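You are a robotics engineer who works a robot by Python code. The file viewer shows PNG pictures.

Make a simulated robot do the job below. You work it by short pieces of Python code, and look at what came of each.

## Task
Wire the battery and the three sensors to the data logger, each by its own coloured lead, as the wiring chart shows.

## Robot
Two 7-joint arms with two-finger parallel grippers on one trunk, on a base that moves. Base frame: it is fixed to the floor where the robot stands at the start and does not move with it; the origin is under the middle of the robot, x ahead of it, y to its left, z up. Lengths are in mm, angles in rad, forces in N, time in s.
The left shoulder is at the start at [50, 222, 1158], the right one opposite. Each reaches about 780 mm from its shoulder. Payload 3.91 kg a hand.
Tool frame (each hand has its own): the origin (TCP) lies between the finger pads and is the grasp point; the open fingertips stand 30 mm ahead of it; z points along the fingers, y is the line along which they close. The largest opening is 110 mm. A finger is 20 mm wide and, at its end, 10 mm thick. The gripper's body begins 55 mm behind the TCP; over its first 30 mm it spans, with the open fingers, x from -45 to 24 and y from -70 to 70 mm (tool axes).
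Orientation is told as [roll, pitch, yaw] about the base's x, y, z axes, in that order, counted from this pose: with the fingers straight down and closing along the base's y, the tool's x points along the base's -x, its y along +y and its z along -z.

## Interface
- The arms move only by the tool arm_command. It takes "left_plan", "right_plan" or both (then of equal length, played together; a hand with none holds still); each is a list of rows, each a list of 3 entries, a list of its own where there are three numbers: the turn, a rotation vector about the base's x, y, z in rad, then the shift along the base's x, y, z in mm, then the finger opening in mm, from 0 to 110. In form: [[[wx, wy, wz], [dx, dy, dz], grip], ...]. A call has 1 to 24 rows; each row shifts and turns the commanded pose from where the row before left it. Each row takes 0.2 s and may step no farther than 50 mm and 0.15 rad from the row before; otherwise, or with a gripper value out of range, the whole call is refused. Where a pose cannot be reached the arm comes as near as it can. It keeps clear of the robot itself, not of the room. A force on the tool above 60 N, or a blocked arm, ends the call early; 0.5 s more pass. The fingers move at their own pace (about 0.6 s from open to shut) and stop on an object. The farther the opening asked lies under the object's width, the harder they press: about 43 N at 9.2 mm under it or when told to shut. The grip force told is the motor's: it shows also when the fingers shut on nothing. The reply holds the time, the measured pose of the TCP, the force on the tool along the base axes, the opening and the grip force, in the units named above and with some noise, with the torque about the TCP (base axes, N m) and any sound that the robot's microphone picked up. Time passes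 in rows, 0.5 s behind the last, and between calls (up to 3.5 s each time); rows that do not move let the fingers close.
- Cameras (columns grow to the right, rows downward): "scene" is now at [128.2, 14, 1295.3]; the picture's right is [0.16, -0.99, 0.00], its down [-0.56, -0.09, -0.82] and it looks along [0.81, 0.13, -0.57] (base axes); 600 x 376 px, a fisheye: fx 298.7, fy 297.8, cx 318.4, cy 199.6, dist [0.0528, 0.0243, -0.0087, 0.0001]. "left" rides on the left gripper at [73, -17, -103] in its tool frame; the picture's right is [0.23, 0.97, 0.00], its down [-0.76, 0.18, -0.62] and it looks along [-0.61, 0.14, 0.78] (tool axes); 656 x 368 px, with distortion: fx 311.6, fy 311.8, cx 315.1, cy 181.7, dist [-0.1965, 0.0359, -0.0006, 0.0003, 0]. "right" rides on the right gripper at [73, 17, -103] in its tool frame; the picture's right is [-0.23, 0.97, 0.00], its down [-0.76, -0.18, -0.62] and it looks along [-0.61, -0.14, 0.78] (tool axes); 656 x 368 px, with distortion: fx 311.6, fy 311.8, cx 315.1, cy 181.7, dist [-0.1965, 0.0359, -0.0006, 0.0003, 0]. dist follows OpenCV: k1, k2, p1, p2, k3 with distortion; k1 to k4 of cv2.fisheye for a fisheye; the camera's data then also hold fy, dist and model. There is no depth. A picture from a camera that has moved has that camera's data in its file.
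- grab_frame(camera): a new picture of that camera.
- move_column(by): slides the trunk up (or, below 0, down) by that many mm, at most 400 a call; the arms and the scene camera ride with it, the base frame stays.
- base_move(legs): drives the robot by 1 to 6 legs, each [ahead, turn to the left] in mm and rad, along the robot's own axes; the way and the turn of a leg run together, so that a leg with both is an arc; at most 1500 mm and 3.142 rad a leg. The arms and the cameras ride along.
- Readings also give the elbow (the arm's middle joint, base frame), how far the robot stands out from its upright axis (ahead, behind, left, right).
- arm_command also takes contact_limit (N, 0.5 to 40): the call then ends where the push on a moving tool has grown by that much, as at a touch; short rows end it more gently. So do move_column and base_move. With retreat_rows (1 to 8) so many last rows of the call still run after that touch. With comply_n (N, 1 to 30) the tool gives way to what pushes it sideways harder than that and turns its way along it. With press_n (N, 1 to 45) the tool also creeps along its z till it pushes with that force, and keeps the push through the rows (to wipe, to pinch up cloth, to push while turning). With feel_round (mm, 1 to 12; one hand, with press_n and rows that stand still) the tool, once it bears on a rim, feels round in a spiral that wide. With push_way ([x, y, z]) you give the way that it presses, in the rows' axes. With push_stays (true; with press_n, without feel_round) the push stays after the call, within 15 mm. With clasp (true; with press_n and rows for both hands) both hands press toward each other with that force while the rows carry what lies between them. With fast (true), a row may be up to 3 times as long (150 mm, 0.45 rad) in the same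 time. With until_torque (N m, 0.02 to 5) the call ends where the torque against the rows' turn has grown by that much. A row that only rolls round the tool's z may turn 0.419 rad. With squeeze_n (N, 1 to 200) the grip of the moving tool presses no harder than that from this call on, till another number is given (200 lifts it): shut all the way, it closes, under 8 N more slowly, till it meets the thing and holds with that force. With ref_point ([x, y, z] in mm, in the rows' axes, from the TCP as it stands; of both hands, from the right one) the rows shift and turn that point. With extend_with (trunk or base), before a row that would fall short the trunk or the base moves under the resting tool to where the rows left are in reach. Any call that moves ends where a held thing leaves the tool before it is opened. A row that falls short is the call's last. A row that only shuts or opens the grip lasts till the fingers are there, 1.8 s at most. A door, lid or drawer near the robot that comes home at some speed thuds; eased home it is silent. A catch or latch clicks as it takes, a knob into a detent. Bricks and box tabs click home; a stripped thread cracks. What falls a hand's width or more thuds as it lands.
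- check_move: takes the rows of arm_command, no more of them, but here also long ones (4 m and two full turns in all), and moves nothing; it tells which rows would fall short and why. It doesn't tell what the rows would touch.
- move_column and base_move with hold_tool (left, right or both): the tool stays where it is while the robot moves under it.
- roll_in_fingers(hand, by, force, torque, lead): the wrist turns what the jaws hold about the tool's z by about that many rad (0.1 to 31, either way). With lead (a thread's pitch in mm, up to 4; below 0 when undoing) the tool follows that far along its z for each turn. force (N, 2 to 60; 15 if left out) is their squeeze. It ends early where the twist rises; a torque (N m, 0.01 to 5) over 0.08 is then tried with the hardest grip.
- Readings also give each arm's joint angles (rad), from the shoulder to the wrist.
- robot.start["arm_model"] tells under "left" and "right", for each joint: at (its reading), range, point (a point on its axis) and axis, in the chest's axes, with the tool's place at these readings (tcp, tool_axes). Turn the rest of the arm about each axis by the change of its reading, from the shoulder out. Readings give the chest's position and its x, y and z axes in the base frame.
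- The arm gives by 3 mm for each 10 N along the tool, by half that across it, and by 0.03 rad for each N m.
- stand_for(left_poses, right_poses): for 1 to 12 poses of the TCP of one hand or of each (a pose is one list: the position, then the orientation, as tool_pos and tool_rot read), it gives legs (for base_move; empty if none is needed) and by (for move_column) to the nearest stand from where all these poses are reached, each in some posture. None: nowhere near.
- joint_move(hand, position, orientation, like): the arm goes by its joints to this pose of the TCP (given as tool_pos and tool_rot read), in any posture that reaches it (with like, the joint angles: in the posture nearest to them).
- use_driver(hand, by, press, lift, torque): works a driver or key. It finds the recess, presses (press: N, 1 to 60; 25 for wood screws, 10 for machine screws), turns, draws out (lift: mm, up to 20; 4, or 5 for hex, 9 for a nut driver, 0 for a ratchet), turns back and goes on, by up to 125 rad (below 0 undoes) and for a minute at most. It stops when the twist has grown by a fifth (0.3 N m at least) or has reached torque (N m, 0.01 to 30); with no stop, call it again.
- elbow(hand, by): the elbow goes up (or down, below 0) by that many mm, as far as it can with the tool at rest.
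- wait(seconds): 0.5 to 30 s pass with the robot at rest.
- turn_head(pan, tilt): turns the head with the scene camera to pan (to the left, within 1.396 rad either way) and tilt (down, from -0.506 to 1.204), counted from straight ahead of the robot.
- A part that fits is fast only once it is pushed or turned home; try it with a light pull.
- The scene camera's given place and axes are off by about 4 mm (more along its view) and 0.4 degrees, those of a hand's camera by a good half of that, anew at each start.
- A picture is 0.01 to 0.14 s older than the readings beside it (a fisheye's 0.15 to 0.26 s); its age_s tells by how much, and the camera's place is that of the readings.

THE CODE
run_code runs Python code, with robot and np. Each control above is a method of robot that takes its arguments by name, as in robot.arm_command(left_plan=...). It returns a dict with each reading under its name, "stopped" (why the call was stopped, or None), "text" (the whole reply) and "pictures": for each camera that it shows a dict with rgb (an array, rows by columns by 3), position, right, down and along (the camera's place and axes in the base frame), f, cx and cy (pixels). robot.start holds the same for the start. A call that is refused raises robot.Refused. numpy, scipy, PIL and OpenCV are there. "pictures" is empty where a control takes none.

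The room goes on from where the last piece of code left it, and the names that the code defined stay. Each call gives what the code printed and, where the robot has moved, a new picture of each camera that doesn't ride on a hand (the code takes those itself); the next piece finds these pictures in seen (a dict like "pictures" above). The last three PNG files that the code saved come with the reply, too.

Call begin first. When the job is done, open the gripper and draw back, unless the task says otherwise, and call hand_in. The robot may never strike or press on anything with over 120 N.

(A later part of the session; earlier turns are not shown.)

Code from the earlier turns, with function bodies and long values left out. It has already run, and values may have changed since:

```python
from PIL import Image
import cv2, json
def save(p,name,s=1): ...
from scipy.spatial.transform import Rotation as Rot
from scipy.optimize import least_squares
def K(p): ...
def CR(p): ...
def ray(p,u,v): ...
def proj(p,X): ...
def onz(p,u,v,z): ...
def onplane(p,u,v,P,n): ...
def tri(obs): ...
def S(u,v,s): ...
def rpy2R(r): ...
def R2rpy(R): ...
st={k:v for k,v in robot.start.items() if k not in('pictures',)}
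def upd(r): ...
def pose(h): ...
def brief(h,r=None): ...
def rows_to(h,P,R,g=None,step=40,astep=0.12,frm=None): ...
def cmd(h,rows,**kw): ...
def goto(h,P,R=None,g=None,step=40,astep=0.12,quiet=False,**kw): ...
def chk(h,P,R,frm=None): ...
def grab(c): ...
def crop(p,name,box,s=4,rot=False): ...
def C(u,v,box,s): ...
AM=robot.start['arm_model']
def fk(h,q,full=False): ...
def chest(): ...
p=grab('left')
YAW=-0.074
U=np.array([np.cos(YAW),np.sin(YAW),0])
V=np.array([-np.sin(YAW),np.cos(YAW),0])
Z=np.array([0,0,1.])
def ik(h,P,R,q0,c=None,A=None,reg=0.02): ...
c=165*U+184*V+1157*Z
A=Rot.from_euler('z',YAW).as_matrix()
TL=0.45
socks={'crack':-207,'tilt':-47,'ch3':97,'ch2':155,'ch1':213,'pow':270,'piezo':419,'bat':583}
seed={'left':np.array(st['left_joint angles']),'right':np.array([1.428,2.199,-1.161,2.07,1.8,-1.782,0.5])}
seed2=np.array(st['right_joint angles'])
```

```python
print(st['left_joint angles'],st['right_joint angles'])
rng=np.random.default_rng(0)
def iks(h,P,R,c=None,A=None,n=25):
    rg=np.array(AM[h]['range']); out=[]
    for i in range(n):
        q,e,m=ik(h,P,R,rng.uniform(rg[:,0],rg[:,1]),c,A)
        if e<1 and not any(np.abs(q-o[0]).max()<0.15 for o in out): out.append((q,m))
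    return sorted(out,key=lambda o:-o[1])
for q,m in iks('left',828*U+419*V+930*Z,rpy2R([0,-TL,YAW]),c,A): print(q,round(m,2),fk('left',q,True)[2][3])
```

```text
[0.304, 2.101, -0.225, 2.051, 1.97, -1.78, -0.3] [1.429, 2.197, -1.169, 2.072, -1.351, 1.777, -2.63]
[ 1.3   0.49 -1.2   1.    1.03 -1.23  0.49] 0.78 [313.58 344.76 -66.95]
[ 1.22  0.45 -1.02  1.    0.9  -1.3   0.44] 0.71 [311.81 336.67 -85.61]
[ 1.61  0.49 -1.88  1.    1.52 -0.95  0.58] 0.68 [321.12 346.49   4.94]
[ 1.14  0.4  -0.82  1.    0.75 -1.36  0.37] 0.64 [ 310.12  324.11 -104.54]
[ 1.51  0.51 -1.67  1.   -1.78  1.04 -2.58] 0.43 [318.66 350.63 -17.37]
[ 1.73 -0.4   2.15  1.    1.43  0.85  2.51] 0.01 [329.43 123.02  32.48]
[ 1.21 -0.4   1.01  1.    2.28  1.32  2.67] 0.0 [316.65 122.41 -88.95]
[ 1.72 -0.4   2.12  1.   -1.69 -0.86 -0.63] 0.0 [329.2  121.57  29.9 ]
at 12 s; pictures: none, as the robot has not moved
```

```python
Q0=np.array([1.3,0.7,-1.3,1.6,1.1,-1.4,0.5])
for h,P in(('left',[420,320,1090]),('right',[420,-320,1090])):
    q,e,m=ik(h,P,rpy2R([0,-0.45,0]),Q0); print(q,e,m)
    try:
        r=upd(robot.joint_move(hand=h,position=P,orientation=[0,-0.45,0],like=q.tolist())); brief(h); print(st[h+'_joint angles'],st[h+'_elbow'])
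    except robot.Refused as e: print('refused',e)
print(st['stands out'])
```

```text
[ 1.77  1.34 -1.41  2.12  1.48 -1.53  0.78] 0.0026020234202451392 0.3905234411885625
left pos [420.0, 318.2, 1091.1] rot [-0.001, -0.45, 0.003] F [0.7, -0.5, 0.2] M [0.0, 0.09, 0.02] open 109.9 gf 0.1 stopped: None
[1.518, 1.339, -1.173, 2.138, 1.428, -1.552, 0.78] [136.7, 507.5, 1171.7]
[ 1.71  1.35 -1.39  2.14  1.45 -1.5   0.78] 0.002623491603870011 0.3744423143818838
right pos [420.8, -320.1, 1089.9] rot [0.006, -0.452, -0.001] F [-0.2, -0.9, -0.3] M [0.02, -0.01, -0.01] open 110.1 gf 0.1 stopped: None
[1.593, 1.354, -1.279, 2.143, 1.429, -1.51, 0.782] [133.6, -508.2, 1186.4]
[442.0, 293.0, 574.0, 574.0]
at 21 s; pictures: scene
```

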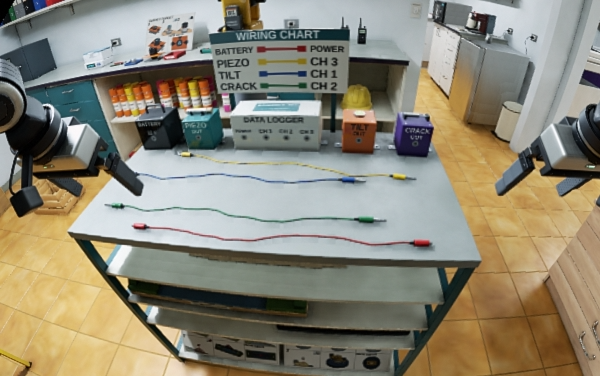

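```python
print(st['robot x, y, heading'],st['chest position'])
r=upd(robot.base_move(legs=[[0,1.497],[183,0],[0,-1.571]]))
print(r['text'])
ps2=grab('scene'); save(ps2,'s.png',2)
```

```text
[1.3, 1.3, -0.0] [-1.0, 0.1, 1176.6]
t: 29.7
left_tool_pos: [441.7, 482.0, 1089.5]
left_tool_rot: [-0.001, -0.446, -0.041]
left_wrist_force: [0.5, -0.2, 1.0]
left_moment: [0.04, -0.02, -0.02]
left_opening: 109.9
left_grip_force: 0.0
left_joint angles: [1.497, 1.34, -1.171, 2.142, 1.415, -1.543, 0.782]
left_elbow: [165.5, 683.5, 1175.0]
right_tool_pos: [413.7, -157.2, 1089.1]
right_tool_rot: [0.004, -0.454, -0.047]
right_wrist_force: [-0.5, -0.4, -0.5]
right_moment: [0.01, 0.0, -0.01]
right_opening: 110.1
right_grip_force: 0.0
right_joint angles: [1.59, 1.356, -1.278, 2.145, 1.426, -1.508, 0.78]
right_elbow: [118.0, -329.5, 1182.7]
trunk travel left (down, up): [-418.0, 64.0]
robot x, y, heading: [9.1, 181.9, -0.045]
stands out: [443.0, 293.0, 574.0, 574.0]
chest position: [8.3, 181.1, 1175.5]
chest axes: [[0.999, -0.0438, 0.0], [0.0438, 0.999, 0.0001], [0.0, -0.0001, 1.0]]
head pan, tilt: [0.0, 0.698]
at 30 s; pictures: scene, s.png
```

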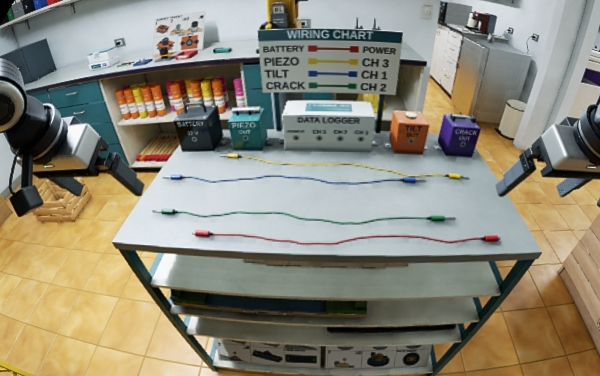

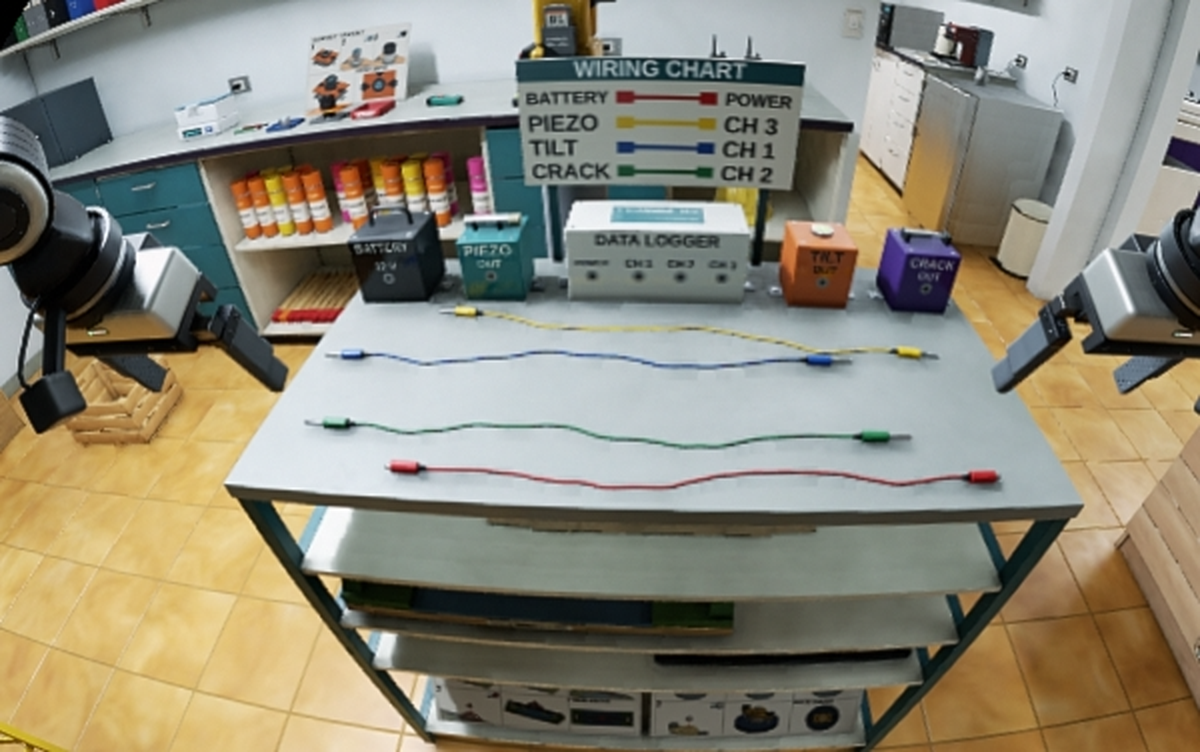

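```python
def uv(P): return np.array([np.dot(P,U),np.dot(P,V),P[2]])
def W(u,v,z): return u*U+v*V+z*Z
print(uv(onz(ps2,*S(224,484,2),869)),uv(onz(ps2,*S(1083,505,2),869)),uv(onz(ps2,*S(640,510,2),869)))
r=upd(robot.base_move(legs=[[0,-0.029],[160,0]]))
print(r['text'])
ps3=grab('scene'); save(ps3,'s.png',2)
```

```text
[482.05 651.3  869.  ] [ 476.5  -286.77  869.  ] [478.94 193.38 869.  ]
t: 31.8
left_tool_pos: [613.3, 457.6, 1089.7]
left_tool_rot: [0.0, -0.446, -0.069]
left_wrist_force: [0.5, -0.1, -0.1]
left_moment: [0.0, -0.01, 0.01]
left_opening: 109.9
left_grip_force: 0.0
left_joint angles: [1.497, 1.34, -1.171, 2.142, 1.415, -1.541, 0.782]
left_elbow: [344.0, 666.0, 1177.7]
right_tool_pos: [566.4, -179.5, 1090.0]
right_tool_rot: [0.004, -0.451, -0.074]
right_wrist_force: [0.2, 1.2, 0.1]
right_moment: [0.0, -0.02, -0.03]
right_opening: 110.1
right_grip_force: 0.1
right_joint angles: [1.59, 1.354, -1.278, 2.145, 1.426, -1.508, 0.78]
right_elbow: [267.1, -346.0, 1180.4]
trunk travel left (down, up): [-418.0, 65.0]
robot x, y, heading: [171.3, 168.1, -0.077]
stands out: [443.0, 293.0, 574.0, 574.0]
chest position: [171.4, 171.3, 1176.4]
chest axes: [[0.9974, -0.0725, -0.0002], [0.0725, 0.9974, 0.0], [0.0002, 0.0, 1.0]]
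head pan, tilt: [0.0, 0.698]
at 32 s; pictures: scene, s.png
```

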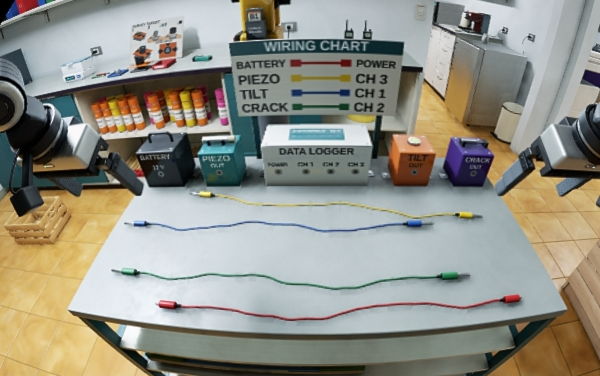

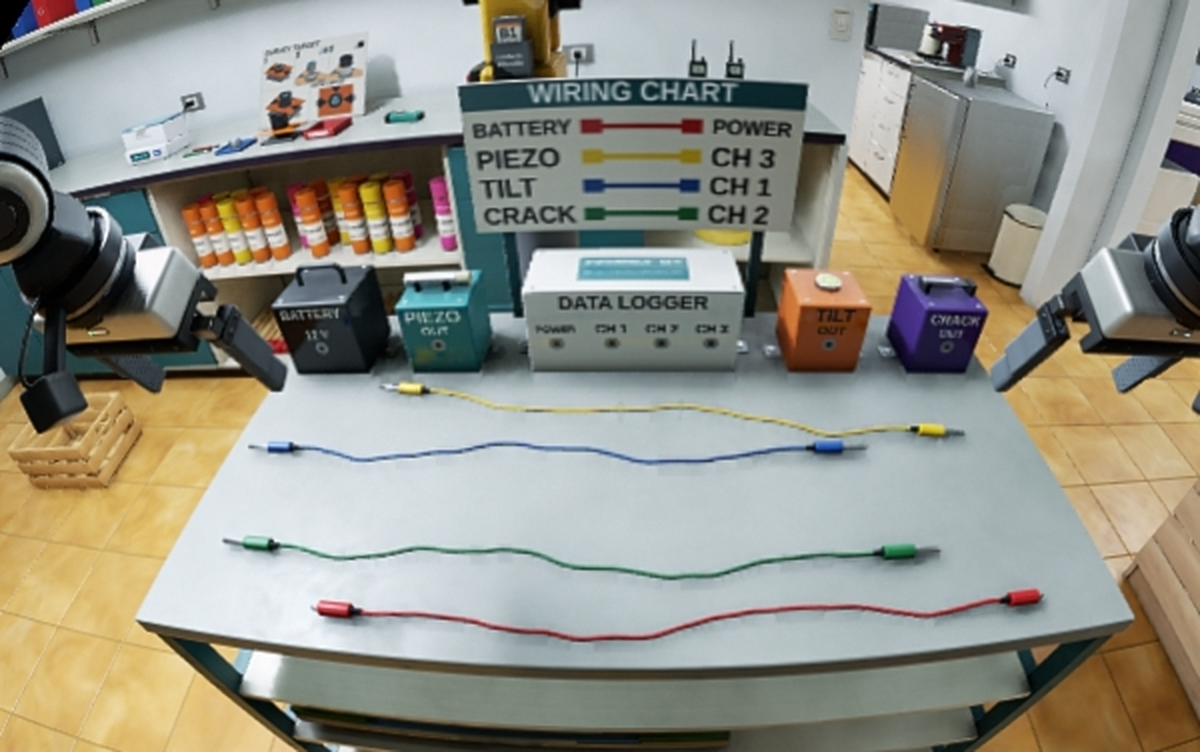

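```python
for n,a in dict(yL=(411,388),yR=(931,430),bL=(280,447),bR=(829,446),gL=(258,543),gR=(898,552),rL=(335,609),rR=(1023,598)).items():
    print(n,uv(onz(ps3,*S(*a,2),877)))
RI=rpy2R([0,-TL,YAW])
views={}
print(chk('right',W(765,50,975),RI))
goto('right',W(765,50,975),RI); robot.wait(seconds=0.5); views['r1']=grab('right'); save(views['r1'],'r.png',2)
print(chk('left',W(765,480,985),RI))
goto('left',W(765,480,985),RI); robot.wait(seconds=0.5); views['l1']=grab('left'); save(views['l1'],'l.png',2)
```

```text
yL [814.96 451.63 877.  ]
yR [ 740.66 -147.18  877.  ]
bL [710.46 582.85 877.  ]
bR [717.85 -18.69 877.  ]
gL [578.41 546.76 877.  ]
gR [579.09 -53.17 877.  ]
rL [516.4  438.62 877.  ]
rR [ 518.29 -161.21  877.  ]
every row is in reach
right pos [765.8, -7.2, 975.6] rot [0.002, -0.449, -0.074] F [0.3, -0.8, 0.3] M [0.04, -0.01, -0.02] open 110.1 gf 0.0 stopped: None
every row is in reach
left pos [798.7, 422.9, 985.8] rot [-0.002, -0.448, -0.078] F [-0.6, 0.6, -1.2] M [-0.04, -0.01, -0.01] open 109.9 gf 0.1 stopped: None
at 37 s; pictures: scene, r.png, l.png
```

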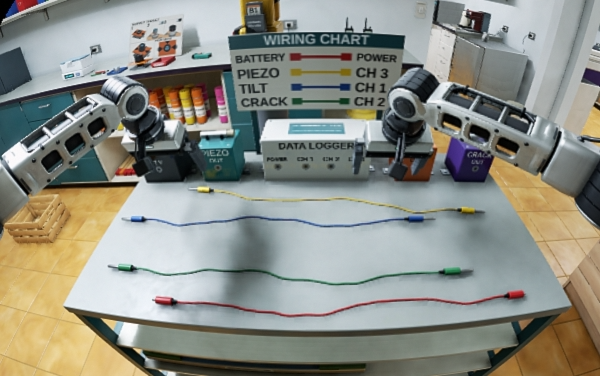

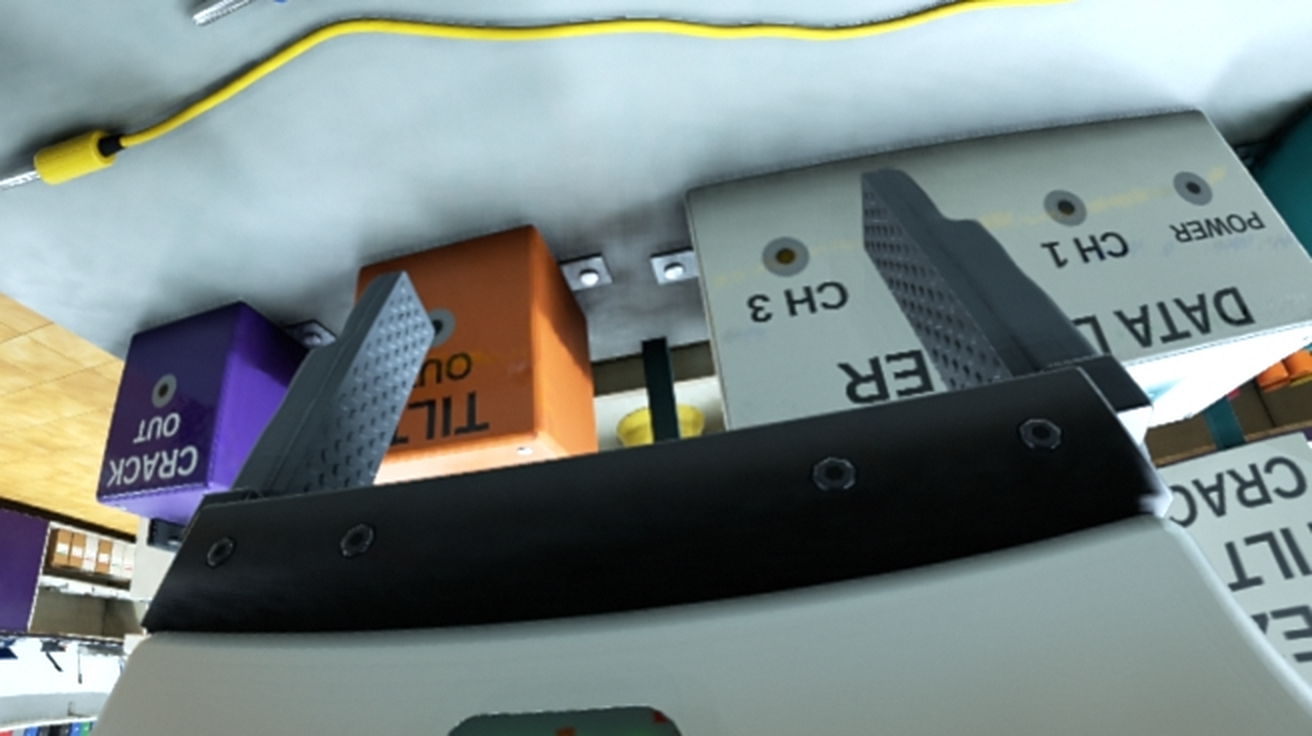

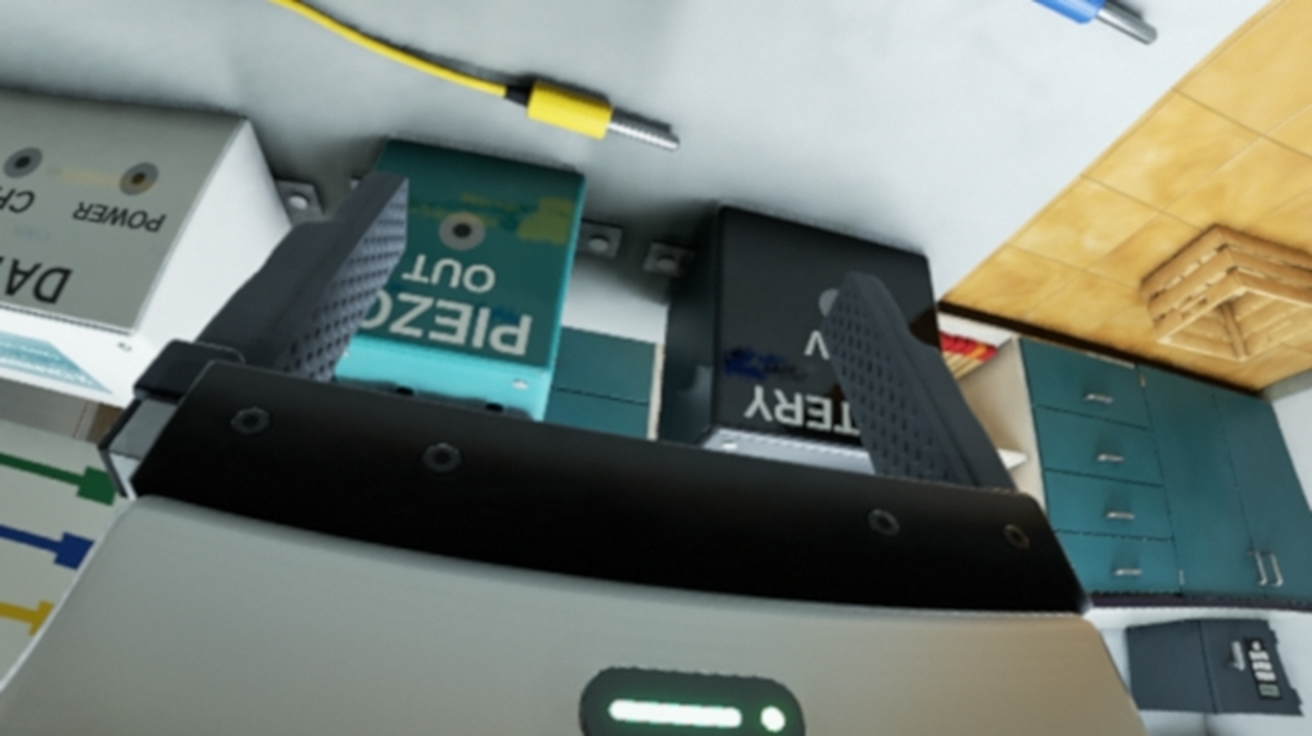

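```python
def snap(h,name=None):
    r=upd(robot.wait(seconds=0.5)); p=grab(h); p['tcp'],p['R']=pose(h); p['h']=h
    if name: views[name]=p
    return p
views={}
RL=[(765,50,975,0,-TL,0),(770,-47,965,0,-TL,0),(760,-207,965,0,-TL,0),(740,-130,1010,0,-0.2,-0.3),(750,-130,960,0,-0.6,0.35),(770,110,965,0,-TL,0),(760,160,965,0,-0.55,0.2),(740,90,1000,0.25,-0.25,0.3),(740,60,960,-0.2,-0.6,-0.3)]
for i,(u,v,z,a,b,c_) in enumerate(RL):
    goto('right',W(u,v,z),[a,b,YAW+c_],quiet=True); p=snap('right','r%d'%i); print(uv(p['tcp']),st['right_tool_rot'],st['right_wrist_force'])
goto('right',W(650,-60,1030),RI)
LL=[(765,480,985,0,-TL,0),(760,583,975,0,-TL,0),(770,419,970,0,-TL,0),(740,500,1010,0,-0.2,0.3),(750,500,965,0,-0.6,-0.35),(770,260,965,0,-TL,0),(760,200,965,0,-0.55,-0.2),(740,280,1000,-0.25,-0.25,-0.3),(740,320,965,0.2,-0.6,0.3)]
for i,(u,v,z,a,b,c_) in enumerate(LL):
    goto('left',W(u,v,z),[a,b,YAW+c_],quiet=True); p=snap('left','l%d'%i); print(uv(p['tcp']),st['left_tool_rot'],st['left_wrist_force'])
goto('left',W(650,450,1030),RI)
def sheet(ps_,name,nc=3):
    ims=[np.asarray(p['rgb']) if isinstance(p,dict) else p for p in ps_]
    while len(ims)%nc: ims.append(np.zeros_like(ims[0]))
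    Image.fromarray(np.vstack([np.hstack(ims[i:i+nc]) for i in range(0,len(ims),nc)]).astype(np.uint8)).save(name)
sheet([views['r%d'%i] for i in range(9)],'r.png'); sheet([views['l%d'%i] for i in range(9)],'l.png')
```

```text
[765.43  49.53 974.8 ] [-0.007, -0.453, -0.069] [-1.0, -0.3, -0.3]
[771.29 -45.7  964.2 ] [-0.001, -0.449, -0.076] [-0.5, 0.1, 0.3]
[ 761.15 -207.8   962.3 ] [0.0, -0.449, -0.076] [0.0, 0.2, -0.2]
[ 739.5  -132.19 1012.5 ] [0.001, -0.202, -0.369] [-0.4, -0.2, -0.5]
[ 747.51 -127.99  959.9 ] [0.0, -0.599, 0.274] [-0.2, 0.8, 0.0]
[773.09 112.56 964.1 ] [0.004, -0.45, -0.077] [0.5, 0.0, -0.2]
[758.02 158.98 966.  ] [-0.003, -0.545, 0.125] [-0.5, 0.6, -0.1]
[ 740.58   88.6  1000.7 ] [0.252, -0.258, 0.228] [0.0, 0.4, -0.1]
[741.86  60.41 959.8 ] [-0.2, -0.597, -0.371] [1.1, 1.2, -0.8]
right pos [643.2, -107.7, 1030.1] rot [0.003, -0.45, -0.082] F [0.6, 0.4, -0.4] M [-0.03, -0.02, -0.01] open 110.1 gf 0.1 stopped: None
[764.07 480.5  983.2 ] [-0.002, -0.448, -0.077] [-1.7, -0.1, 0.3]
[759.06 583.22 975.8 ] [0.006, -0.457, -0.072] [-0.2, -0.3, 0.4]
[774.16 420.09 967.7 ] [-0.002, -0.449, -0.068] [-0.2, 1.6, -0.1]
[ 737.47  499.79 1010.  ] [-0.003, -0.198, 0.221] [-0.1, -0.3, -0.9]
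[749.7  498.39 967.2 ] [-0.003, -0.597, -0.417] [0.5, -0.5, 0.6]
[770.24 260.56 963.6 ] [0.009, -0.455, -0.084] [-0.4, -0.3, 0.3]
[758.42 200.92 966.3 ] [-0.006, -0.548, -0.27] [-0.1, 0.0, 0.2]
[ 743.15  282.52 1000.4 ] [-0.25, -0.25, -0.374] [-1.4, -0.1, 0.3]
[739.55 317.45 964.7 ] [0.205, -0.602, 0.221] [0.4, -0.5, 0.1]
left pos [679.1, 397.4, 1029.3] rot [-0.005, -0.449, -0.07] F [0.1, 1.0, -0.2] M [0.02, 0.0, -0.01] open 109.9 gf 0.1 stopped: None
at 73 s; pictures: scene, r.png, l.png
```

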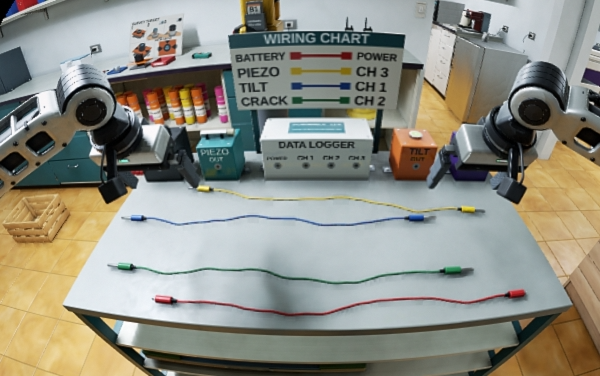

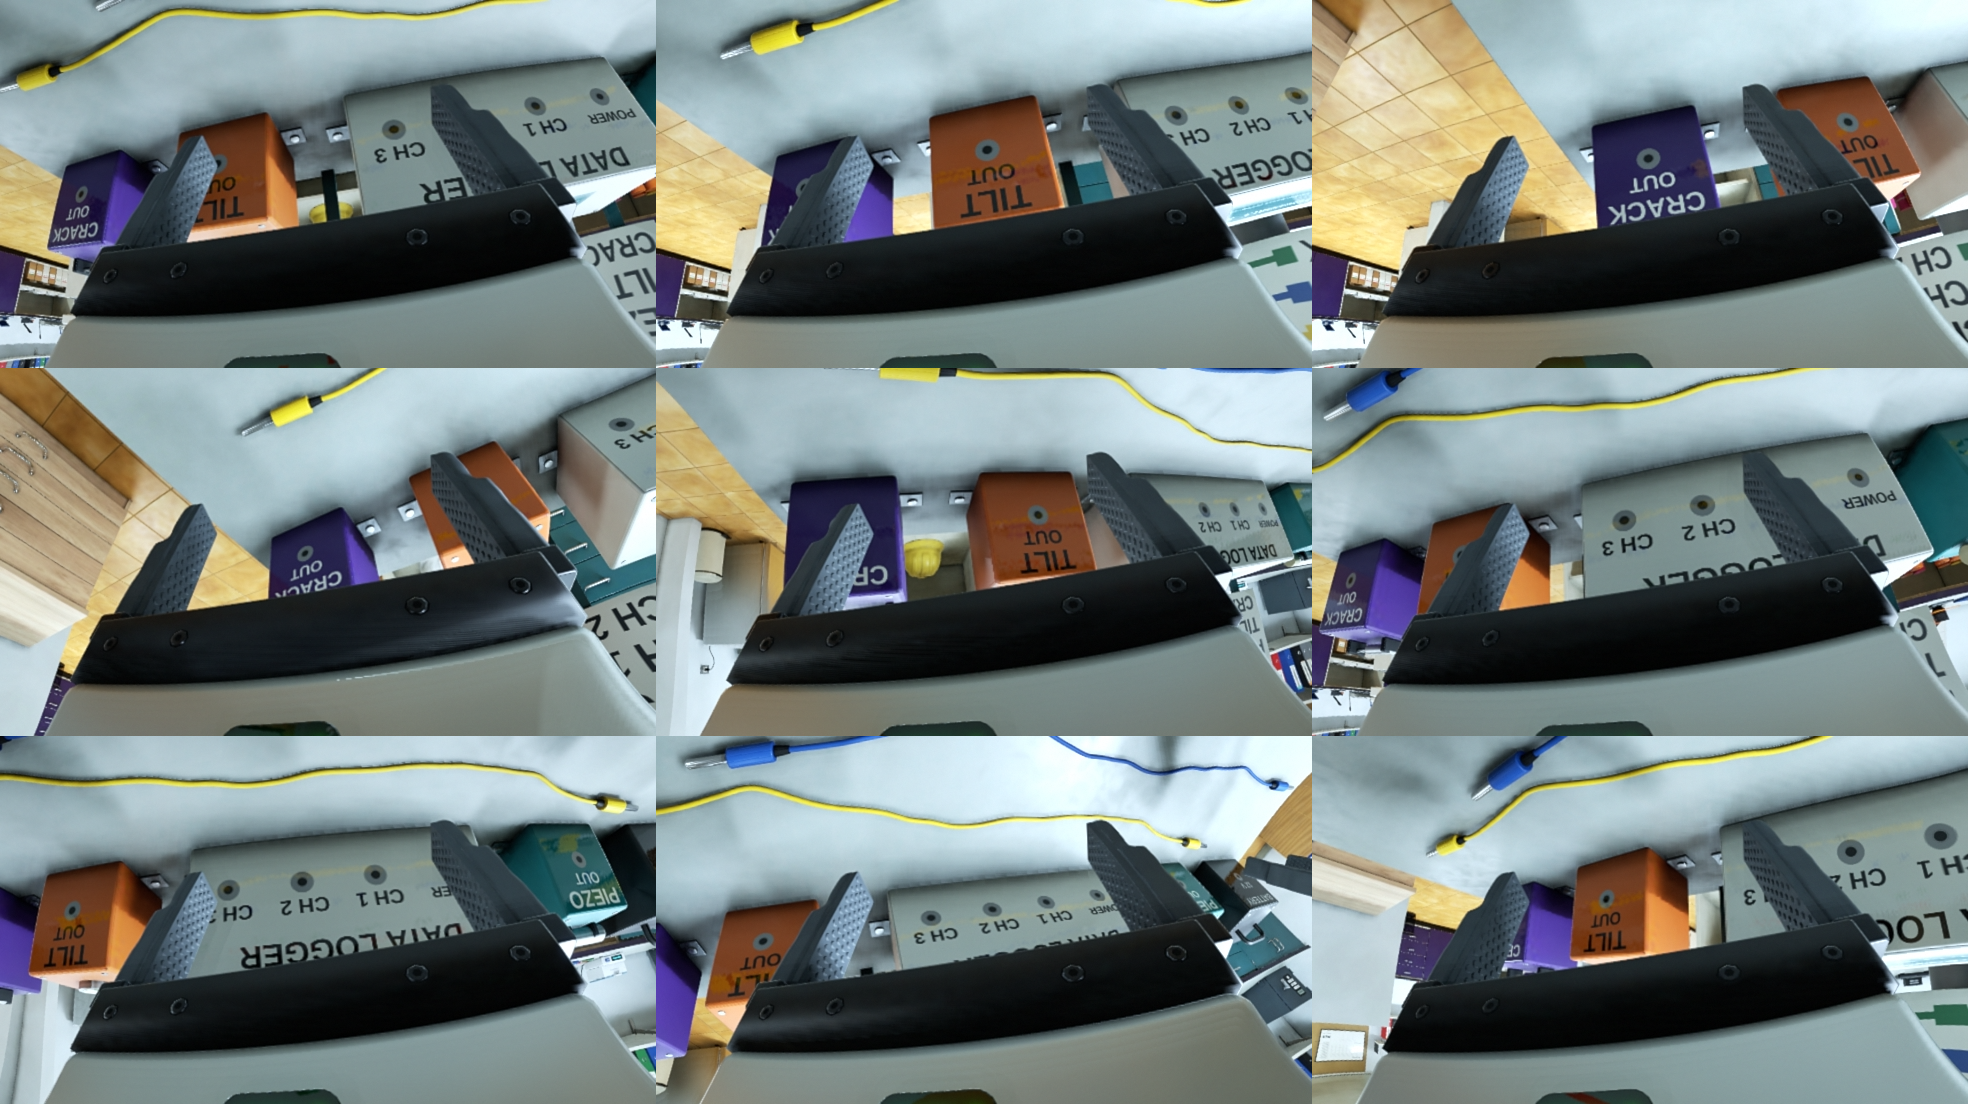

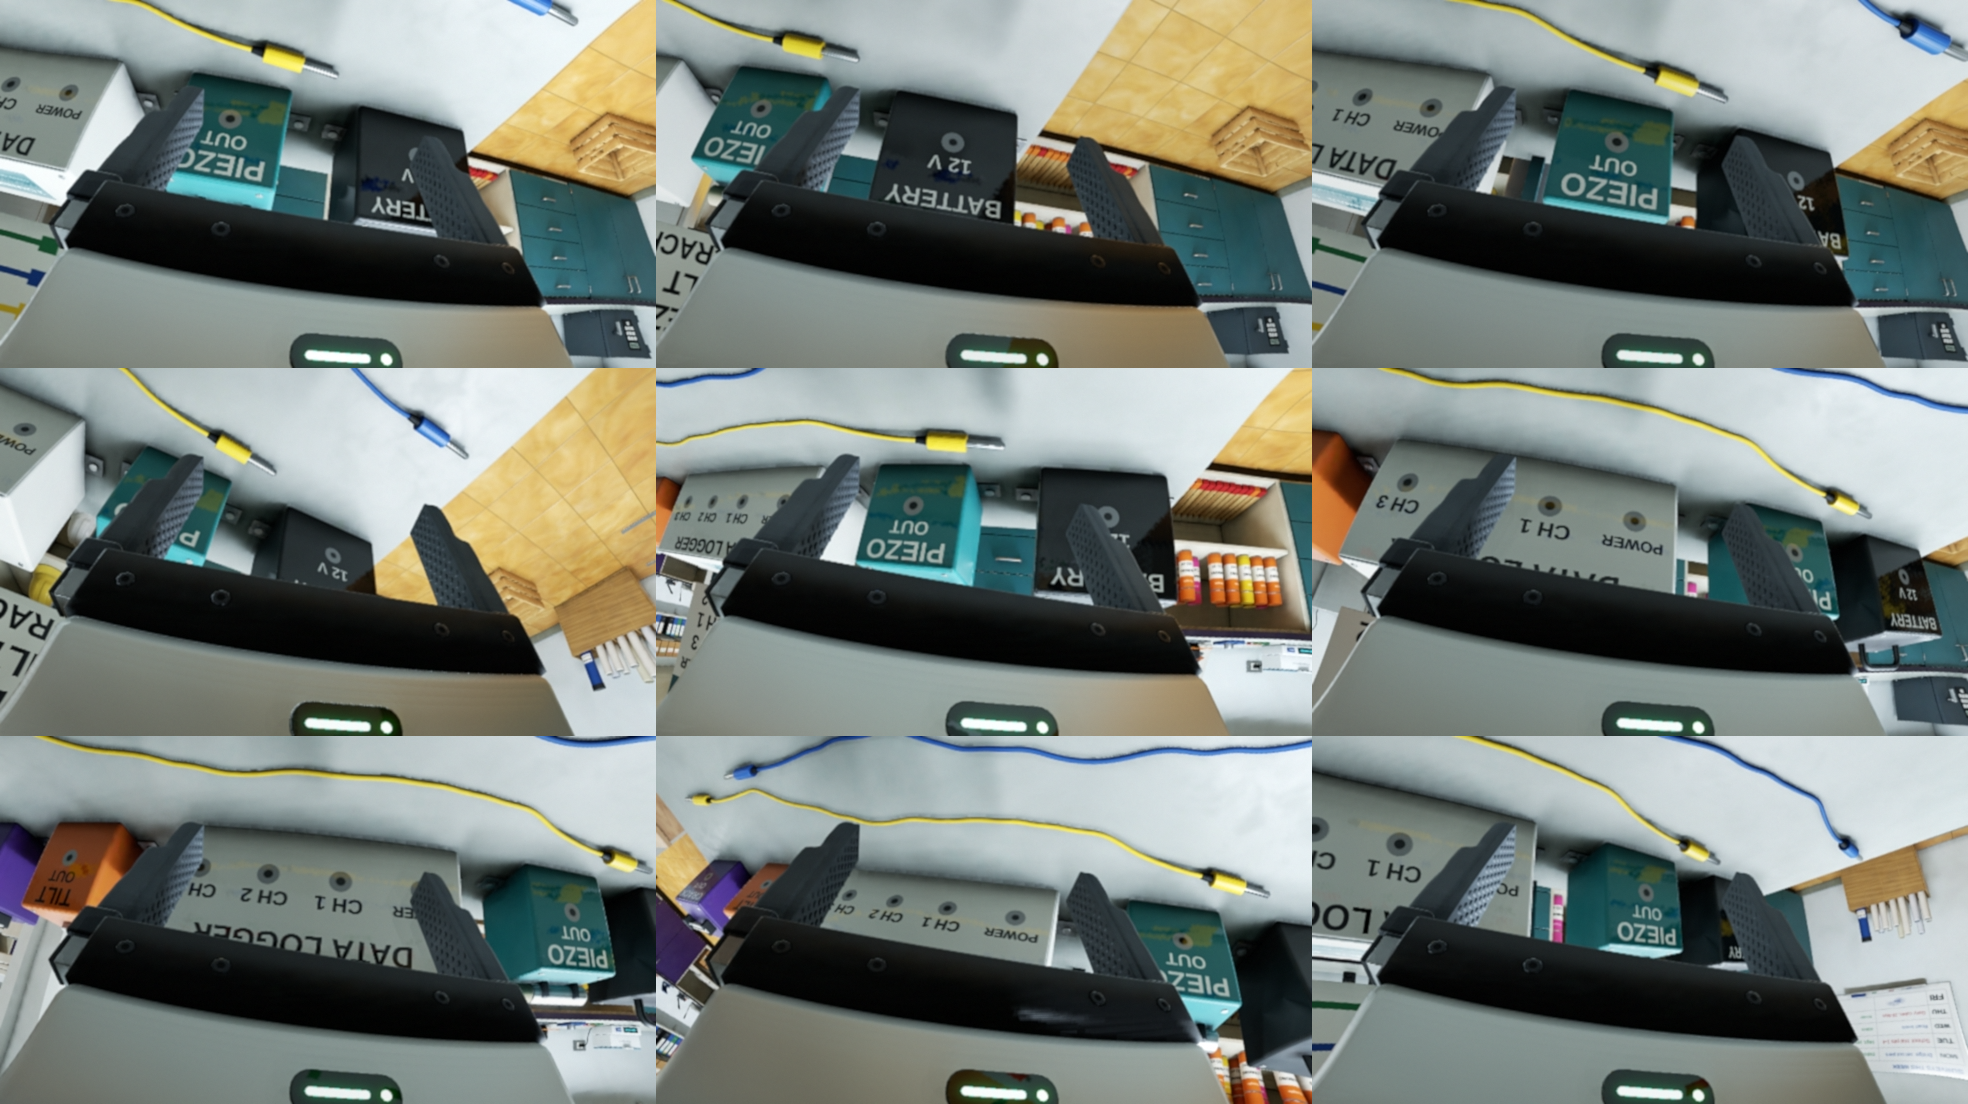

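```python
from scipy.ndimage import map_coordinates, gaussian_filter
raw={'r0':dict(crack=(81,194),ch3=(393,129),ch1=(535,105),pow=(599,96)),
'r1':dict(tilt=(987,150),ch3=(1178,114),ch2=(1238,104),ch1=(1295,96)),
'r2':dict(crack=(1648,158),tilt=(1847,121)),
'r3':dict(crack=(305,553),ch3=(621,424)),
'r4':dict(tilt=(1037,514),ch2=(1204,510),ch1=(1235,509),pow=(1263,509)),
'r5':dict(crack=(1351,580),ch3=(1623,520),ch2=(1701,504),pow=(1858,477)),
'r6':dict(tilt=(72,910),ch3=(228,890),ch2=(301,881),ch1=(375,874),piezo=(579,860)),
'r7':dict(tilt=(762,941),ch3=(930,918),ch2=(992,909),ch1=(1046,902),pow=(1097,895)),
'r8':dict(tilt=(1607,899),ch2=(1850,851),ch1=(1940,835)),
'l0':dict(ch1=(11,83),pow=(69,92),piezo=(230,119)),
'l1':dict(piezo=(762,107),bat=(952,141)),
'l2':dict(ch1=(1362,96),pow=(1431,107),piezo=(1617,141),bat=(1795,180)),
'l3':dict(pow=(24,429),bat=(333,555)),
'l4':dict(ch3=(690,502),ch2=(713,501),ch1=(742,501),piezo=(913,505),bat=(1111,516)),
'l5':dict(ch3=(1407,482),ch1=(1549,505),pow=(1634,521),piezo=(1794,553),bat=(1904,576)),
'l6':dict(tilt=(69,858),ch2=(268,873),ch1=(340,881),piezo=(572,912)),
'l7':dict(ch2=(894,901),ch1=(947,908),pow=(1015,917),piezo=(1183,940)),
'l8':dict(ch1=(1378,840),piezo=(1646,892))}
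raw={k:{n:(u%656,v%368) for n,(u,v) in d.items()} for k,d in raw.items()}
SK={}
for n in socks:
    X,res=tri([(views[k],*d[n]) for k,d in raw.items() if n in d]); SK[n]=X; print(n,uv(X),res)
def samp(p,X):
    q=proj(p,X.reshape(-1,3)); im=np.asarray(p['rgb']).astype(float)
    return np.stack([map_coordinates(im[...,c],[q[:,1],q[:,0]],order=1,mode='nearest') for c in range(3)],-1).reshape(X.shape[:-1]+(3,))
def rect(p,Pc,e1,e2,hw,hh,res=0.25):
    a=np.arange(-hw,hw+1e-6,res);b=np.arange(-hh,hh+1e-6,res)
    X=Pc+a[None,:,None]*e1+b[:,None,None]*e2
    q=proj(p,X.reshape(-1,3)).reshape(len(b),len(a),2).astype(np.float32)
    return cv2.remap(np.asarray(p['rgb']).astype(np.uint8),q[...,0],q[...,1],cv2.INTER_CUBIC)
ims=[]
for k,d in raw.items():
    for n,a in d.items():
        ims.append(rect(views[k],onplane(views[k],*a,SK[n],U),-V,-Z,15,15,0.2))
sheet(ims,'s.png',10)
```

```text
crack [ 858.05 -206.3   902.42] [0.8, 0.37, 0.81, 0.82]
tilt [857.41 -46.56 902.72] [1.42, 1.29, 1.33, 1.4, 1.4, 0.41, 1.59]
ch3 [857.76  98.96 902.9 ] [0.76, 2.33, 2.21, 1.43, 2.16, 1.64, 3.69, 0.79]
ch2 [856.87 156.04 902.84] [1.22, 0.56, 1.05, 1.71, 0.4, 0.59, 2.11, 0.31, 2.11]
ch1 [856.03 212.98 903.61] [1.43, 1.47, 0.88, 1.56, 1.32, 2.14, 3.0, 2.55, 2.45, 0.71, 0.4, 1.03, 10.78]
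pow [856.48 279.34 903.73] [0.46, 0.68, 1.72, 0.46, 1.79, 1.16, 0.93, 2.5, 2.8]
piezo [858.08 423.58 902.64] [3.32, 0.69, 1.96, 0.38, 0.99, 2.2, 1.31, 2.11, 0.49]
bat [858.96 583.97 902.18] [1.15, 0.73, 0.86, 0.84, 0.56]
at 73 s; pictures: s.png
```

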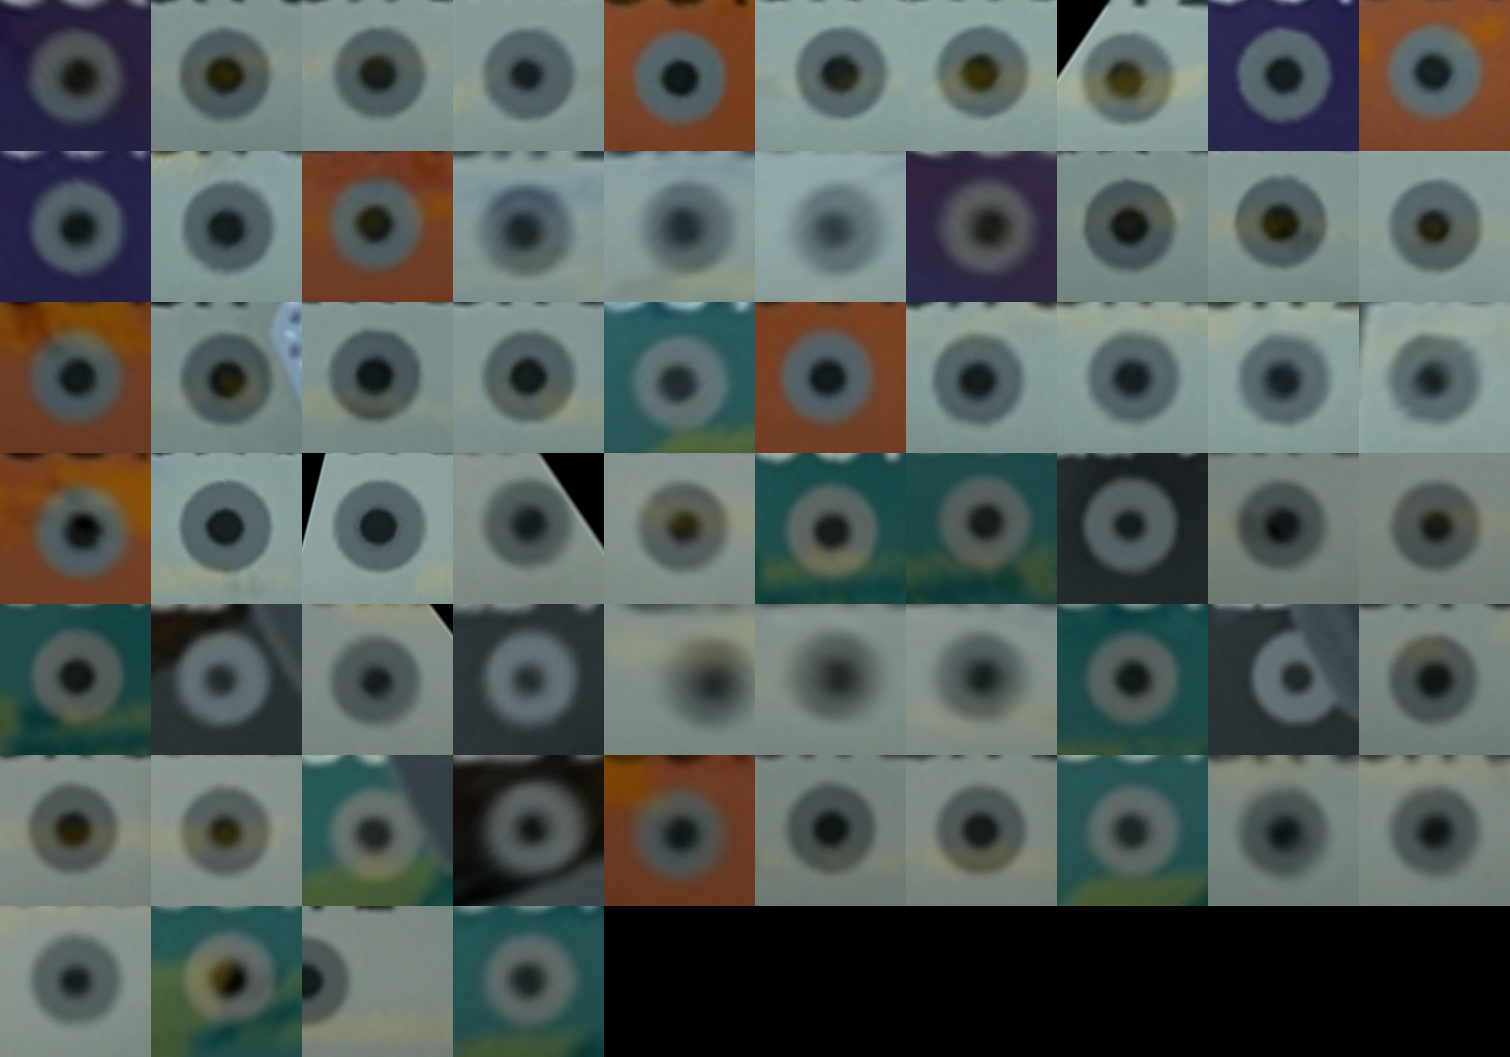

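```python
raw['l8']['ch1']=(1378%656-19*0,840%368)
raw['l8']['ch1']=(1378%656,840%368)
def ringfit(p,P0,rh=3.6,rng_=6):
    res=0.2; im=rect(p,P0,-V,-Z,18,18,res).astype(np.float32)
    n=im.shape[0]; g=gaussian_filter(im.mean(-1),1.5)
    gy,gx=np.gradient(g); th=np.linspace(0,2*np.pi,72,endpoint=False)
    def sc(cx,cy):
        s=0
        for r,w,ab in((rh,1,False),(9,1,True)):
            x=cx+r/res*np.cos(th);y=cy+r/res*np.sin(th)
            d=map_coordinates(gx,[y,x],order=1)*np.cos(th)+map_coordinates(gy,[y,x],order=1)*np.sin(th)
            d=np.sign(d)*np.sqrt(np.abs(d))
            s+=abs(d.mean()) if ab else d.mean()
        return s
    c0=(n-1)/2; best=max(((sc(c0+a,c0+b),a,b) for a in np.arange(-rng_/res,rng_/res+1,3) for b in np.arange(-rng_/res,rng_/res+1,3)))
    from scipy.optimize import minimize
    o=minimize(lambda x:-sc(c0+x[0],c0+x[1]),best[1:],method='Nelder-Mead',options=dict(xatol=0.05,fatol=1e-5,initial_simplex=np.array(best[1:])+np.array([[0,0],[1.5,0],[0,1.5]])))
    X=P0-V*o.x[0]*res-Z*o.x[1]*res
    return X,-o.fun
OBS=[]
del raw['l8']['ch1']
for k,d in raw.items():
    for n,a in d.items():
        X,s=ringfit(views[k],onplane(views[k],*a,SK[n],U),3.1 if n in('pow','bat') else 3.6,3)
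        OBS.append((k,n,proj(views[k],X)))
X,s=ringfit(views['l8'],SK['ch1']); OBS.append(('l8','ch1',proj(views['l8'],X)))
names=list(socks)
def corr(p,x):
    q=dict(p); Rc=CR(p); q['position']=np.array(p['position'])+Rc@x[:3]; R2=Rc@Rot.from_rotvec(x[3:6]).as_matrix()
    q['right'],q['down'],q['along']=R2.T; return q
vk=list(raw)
def res_f(x,pv=True):
    cam={'r':x[:6],'l':x[6:12]}; Xs=x[12:36].reshape(8,3); dv=x[36:].reshape(-1,6); out=[]
    cv_={k:corr(corr(views[k],cam[k[0]]),dv[i]) for i,k in enumerate(vk)}
    for k,n,a in OBS: out+=list((proj(cv_[k],Xs[names.index(n)])-a)/0.25)
    out+=list(x[:3]/2)+list(x[3:6]/0.004)+list(x[6:9]/2)+list(x[9:12]/0.004)
    out+=list((dv/np.array([.3,.3,.3,.001,.001,.001])).ravel())
    return np.array(out)
x0=np.r_[np.zeros(12),np.concatenate([SK[n] for n in names]),np.zeros(6*len(vk))]
s=least_squares(res_f,x0,loss='soft_l1',x_scale='jac',max_nfev=30)
x=s.x; np.set_printoptions(precision=4); print(x[:6],x[6:12]); np.set_printoptions(precision=2)
r_=res_f(x); print('rms px',np.sqrt(np.mean(r_[:2*len(OBS)]**2))*0.25,'pose',np.std(x[36:].reshape(-1,6),0)*[1,1,1,1000,1000,1000])
cov=np.linalg.inv(s.jac.T@s.jac); sd=np.sqrt(np.diag(cov)); print(sd[:12]*np.tile([1,1,1,1000,1000,1000],2))
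for i,n in enumerate(names): SK[n]=x[12+3*i:15+3*i]; print(n,uv(SK[n]),sd[12+3*i:15+3*i])
CAM={'right':x[:6].copy(),'left':x[6:12].copy()}
```

```text
[ 1.2839  2.9144  1.5696  0.0009  0.0006 -0.0011] [ 1.0868  2.4375 -3.7306 -0.0002  0.0035 -0.0015]
rms px 0.0764277187550944 pose [0.25 0.22 0.18 0.54 0.52 0.57]
[0.58 0.96 0.52 1.84 1.3  0.99 0.58 0.98 0.55 2.09 1.33 1.  ]
crack [ 860.37 -206.05  904.41] [0.89 0.67 0.98]
tilt [858.66 -45.36 905.42] [0.65 0.59 0.87]
ch3 [858.34  99.01 905.35] [0.64 0.56 0.81]
ch2 [857.97 156.95 905.45] [0.63 0.57 0.81]
ch1 [857.69 215.03 905.54] [0.61 0.56 0.81]
pow [857.41 280.04 905.69] [0.63 0.58 0.82]
piezo [856.69 425.34 905.78] [0.6  0.61 0.88]
bat [855.21 585.11 906.53] [0.83 0.68 0.98]
at 73 s; pictures: none, as the robot has not moved
```

```python
def cc(p): 
    q=corr(p,CAM[p['h']]); return q
CV={k:cc(v) for k,v in views.items()}
def snap(h,name=None,w=0.5):
    r=upd(robot.wait(seconds=w)); p=grab(h); p['tcp'],p['R']=pose(h); p['h']=h; p=cc(p)
    if name: CV[name]=p
    return p
def grid(im,hw,hh,res,stepmm=10):
    im=im.copy(); H,Wd=im.shape[:2]
    for a in np.arange(-(hw//stepmm)*stepmm,hw+.1,stepmm):
        x=int(round((a+hw)/res)); cv2.line(im,(x,0),(x,8 if a else H),(255,0,255),1); cv2.line(im,(x,H-8),(x,H),(255,0,255),1)
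    for a in np.arange(-(hh//stepmm)*stepmm,hh+.1,stepmm):
        y=int(round((a+hh)/res)); cv2.line(im,(0,y),(8 if a else Wd,y),(255,0,255),1); cv2.line(im,(Wd-8,y),(Wd,y),(255,0,255),1)
    return im
ims=[grid(rect(CV[k],W(815,455,877.5),-V,-U,60,30,0.2),60,30,0.2) for k in('l0','l1','l2','l3','l4','l7')]
ims+=[grid(rect(CV[k],W(740,-150,877.5),-V,-U,60,30,0.2),60,30,0.2) for k in('r1','r3','r4')]
sheet(ims,'s.png',3)
```

```text
at 73 s; pictures: s.png
```

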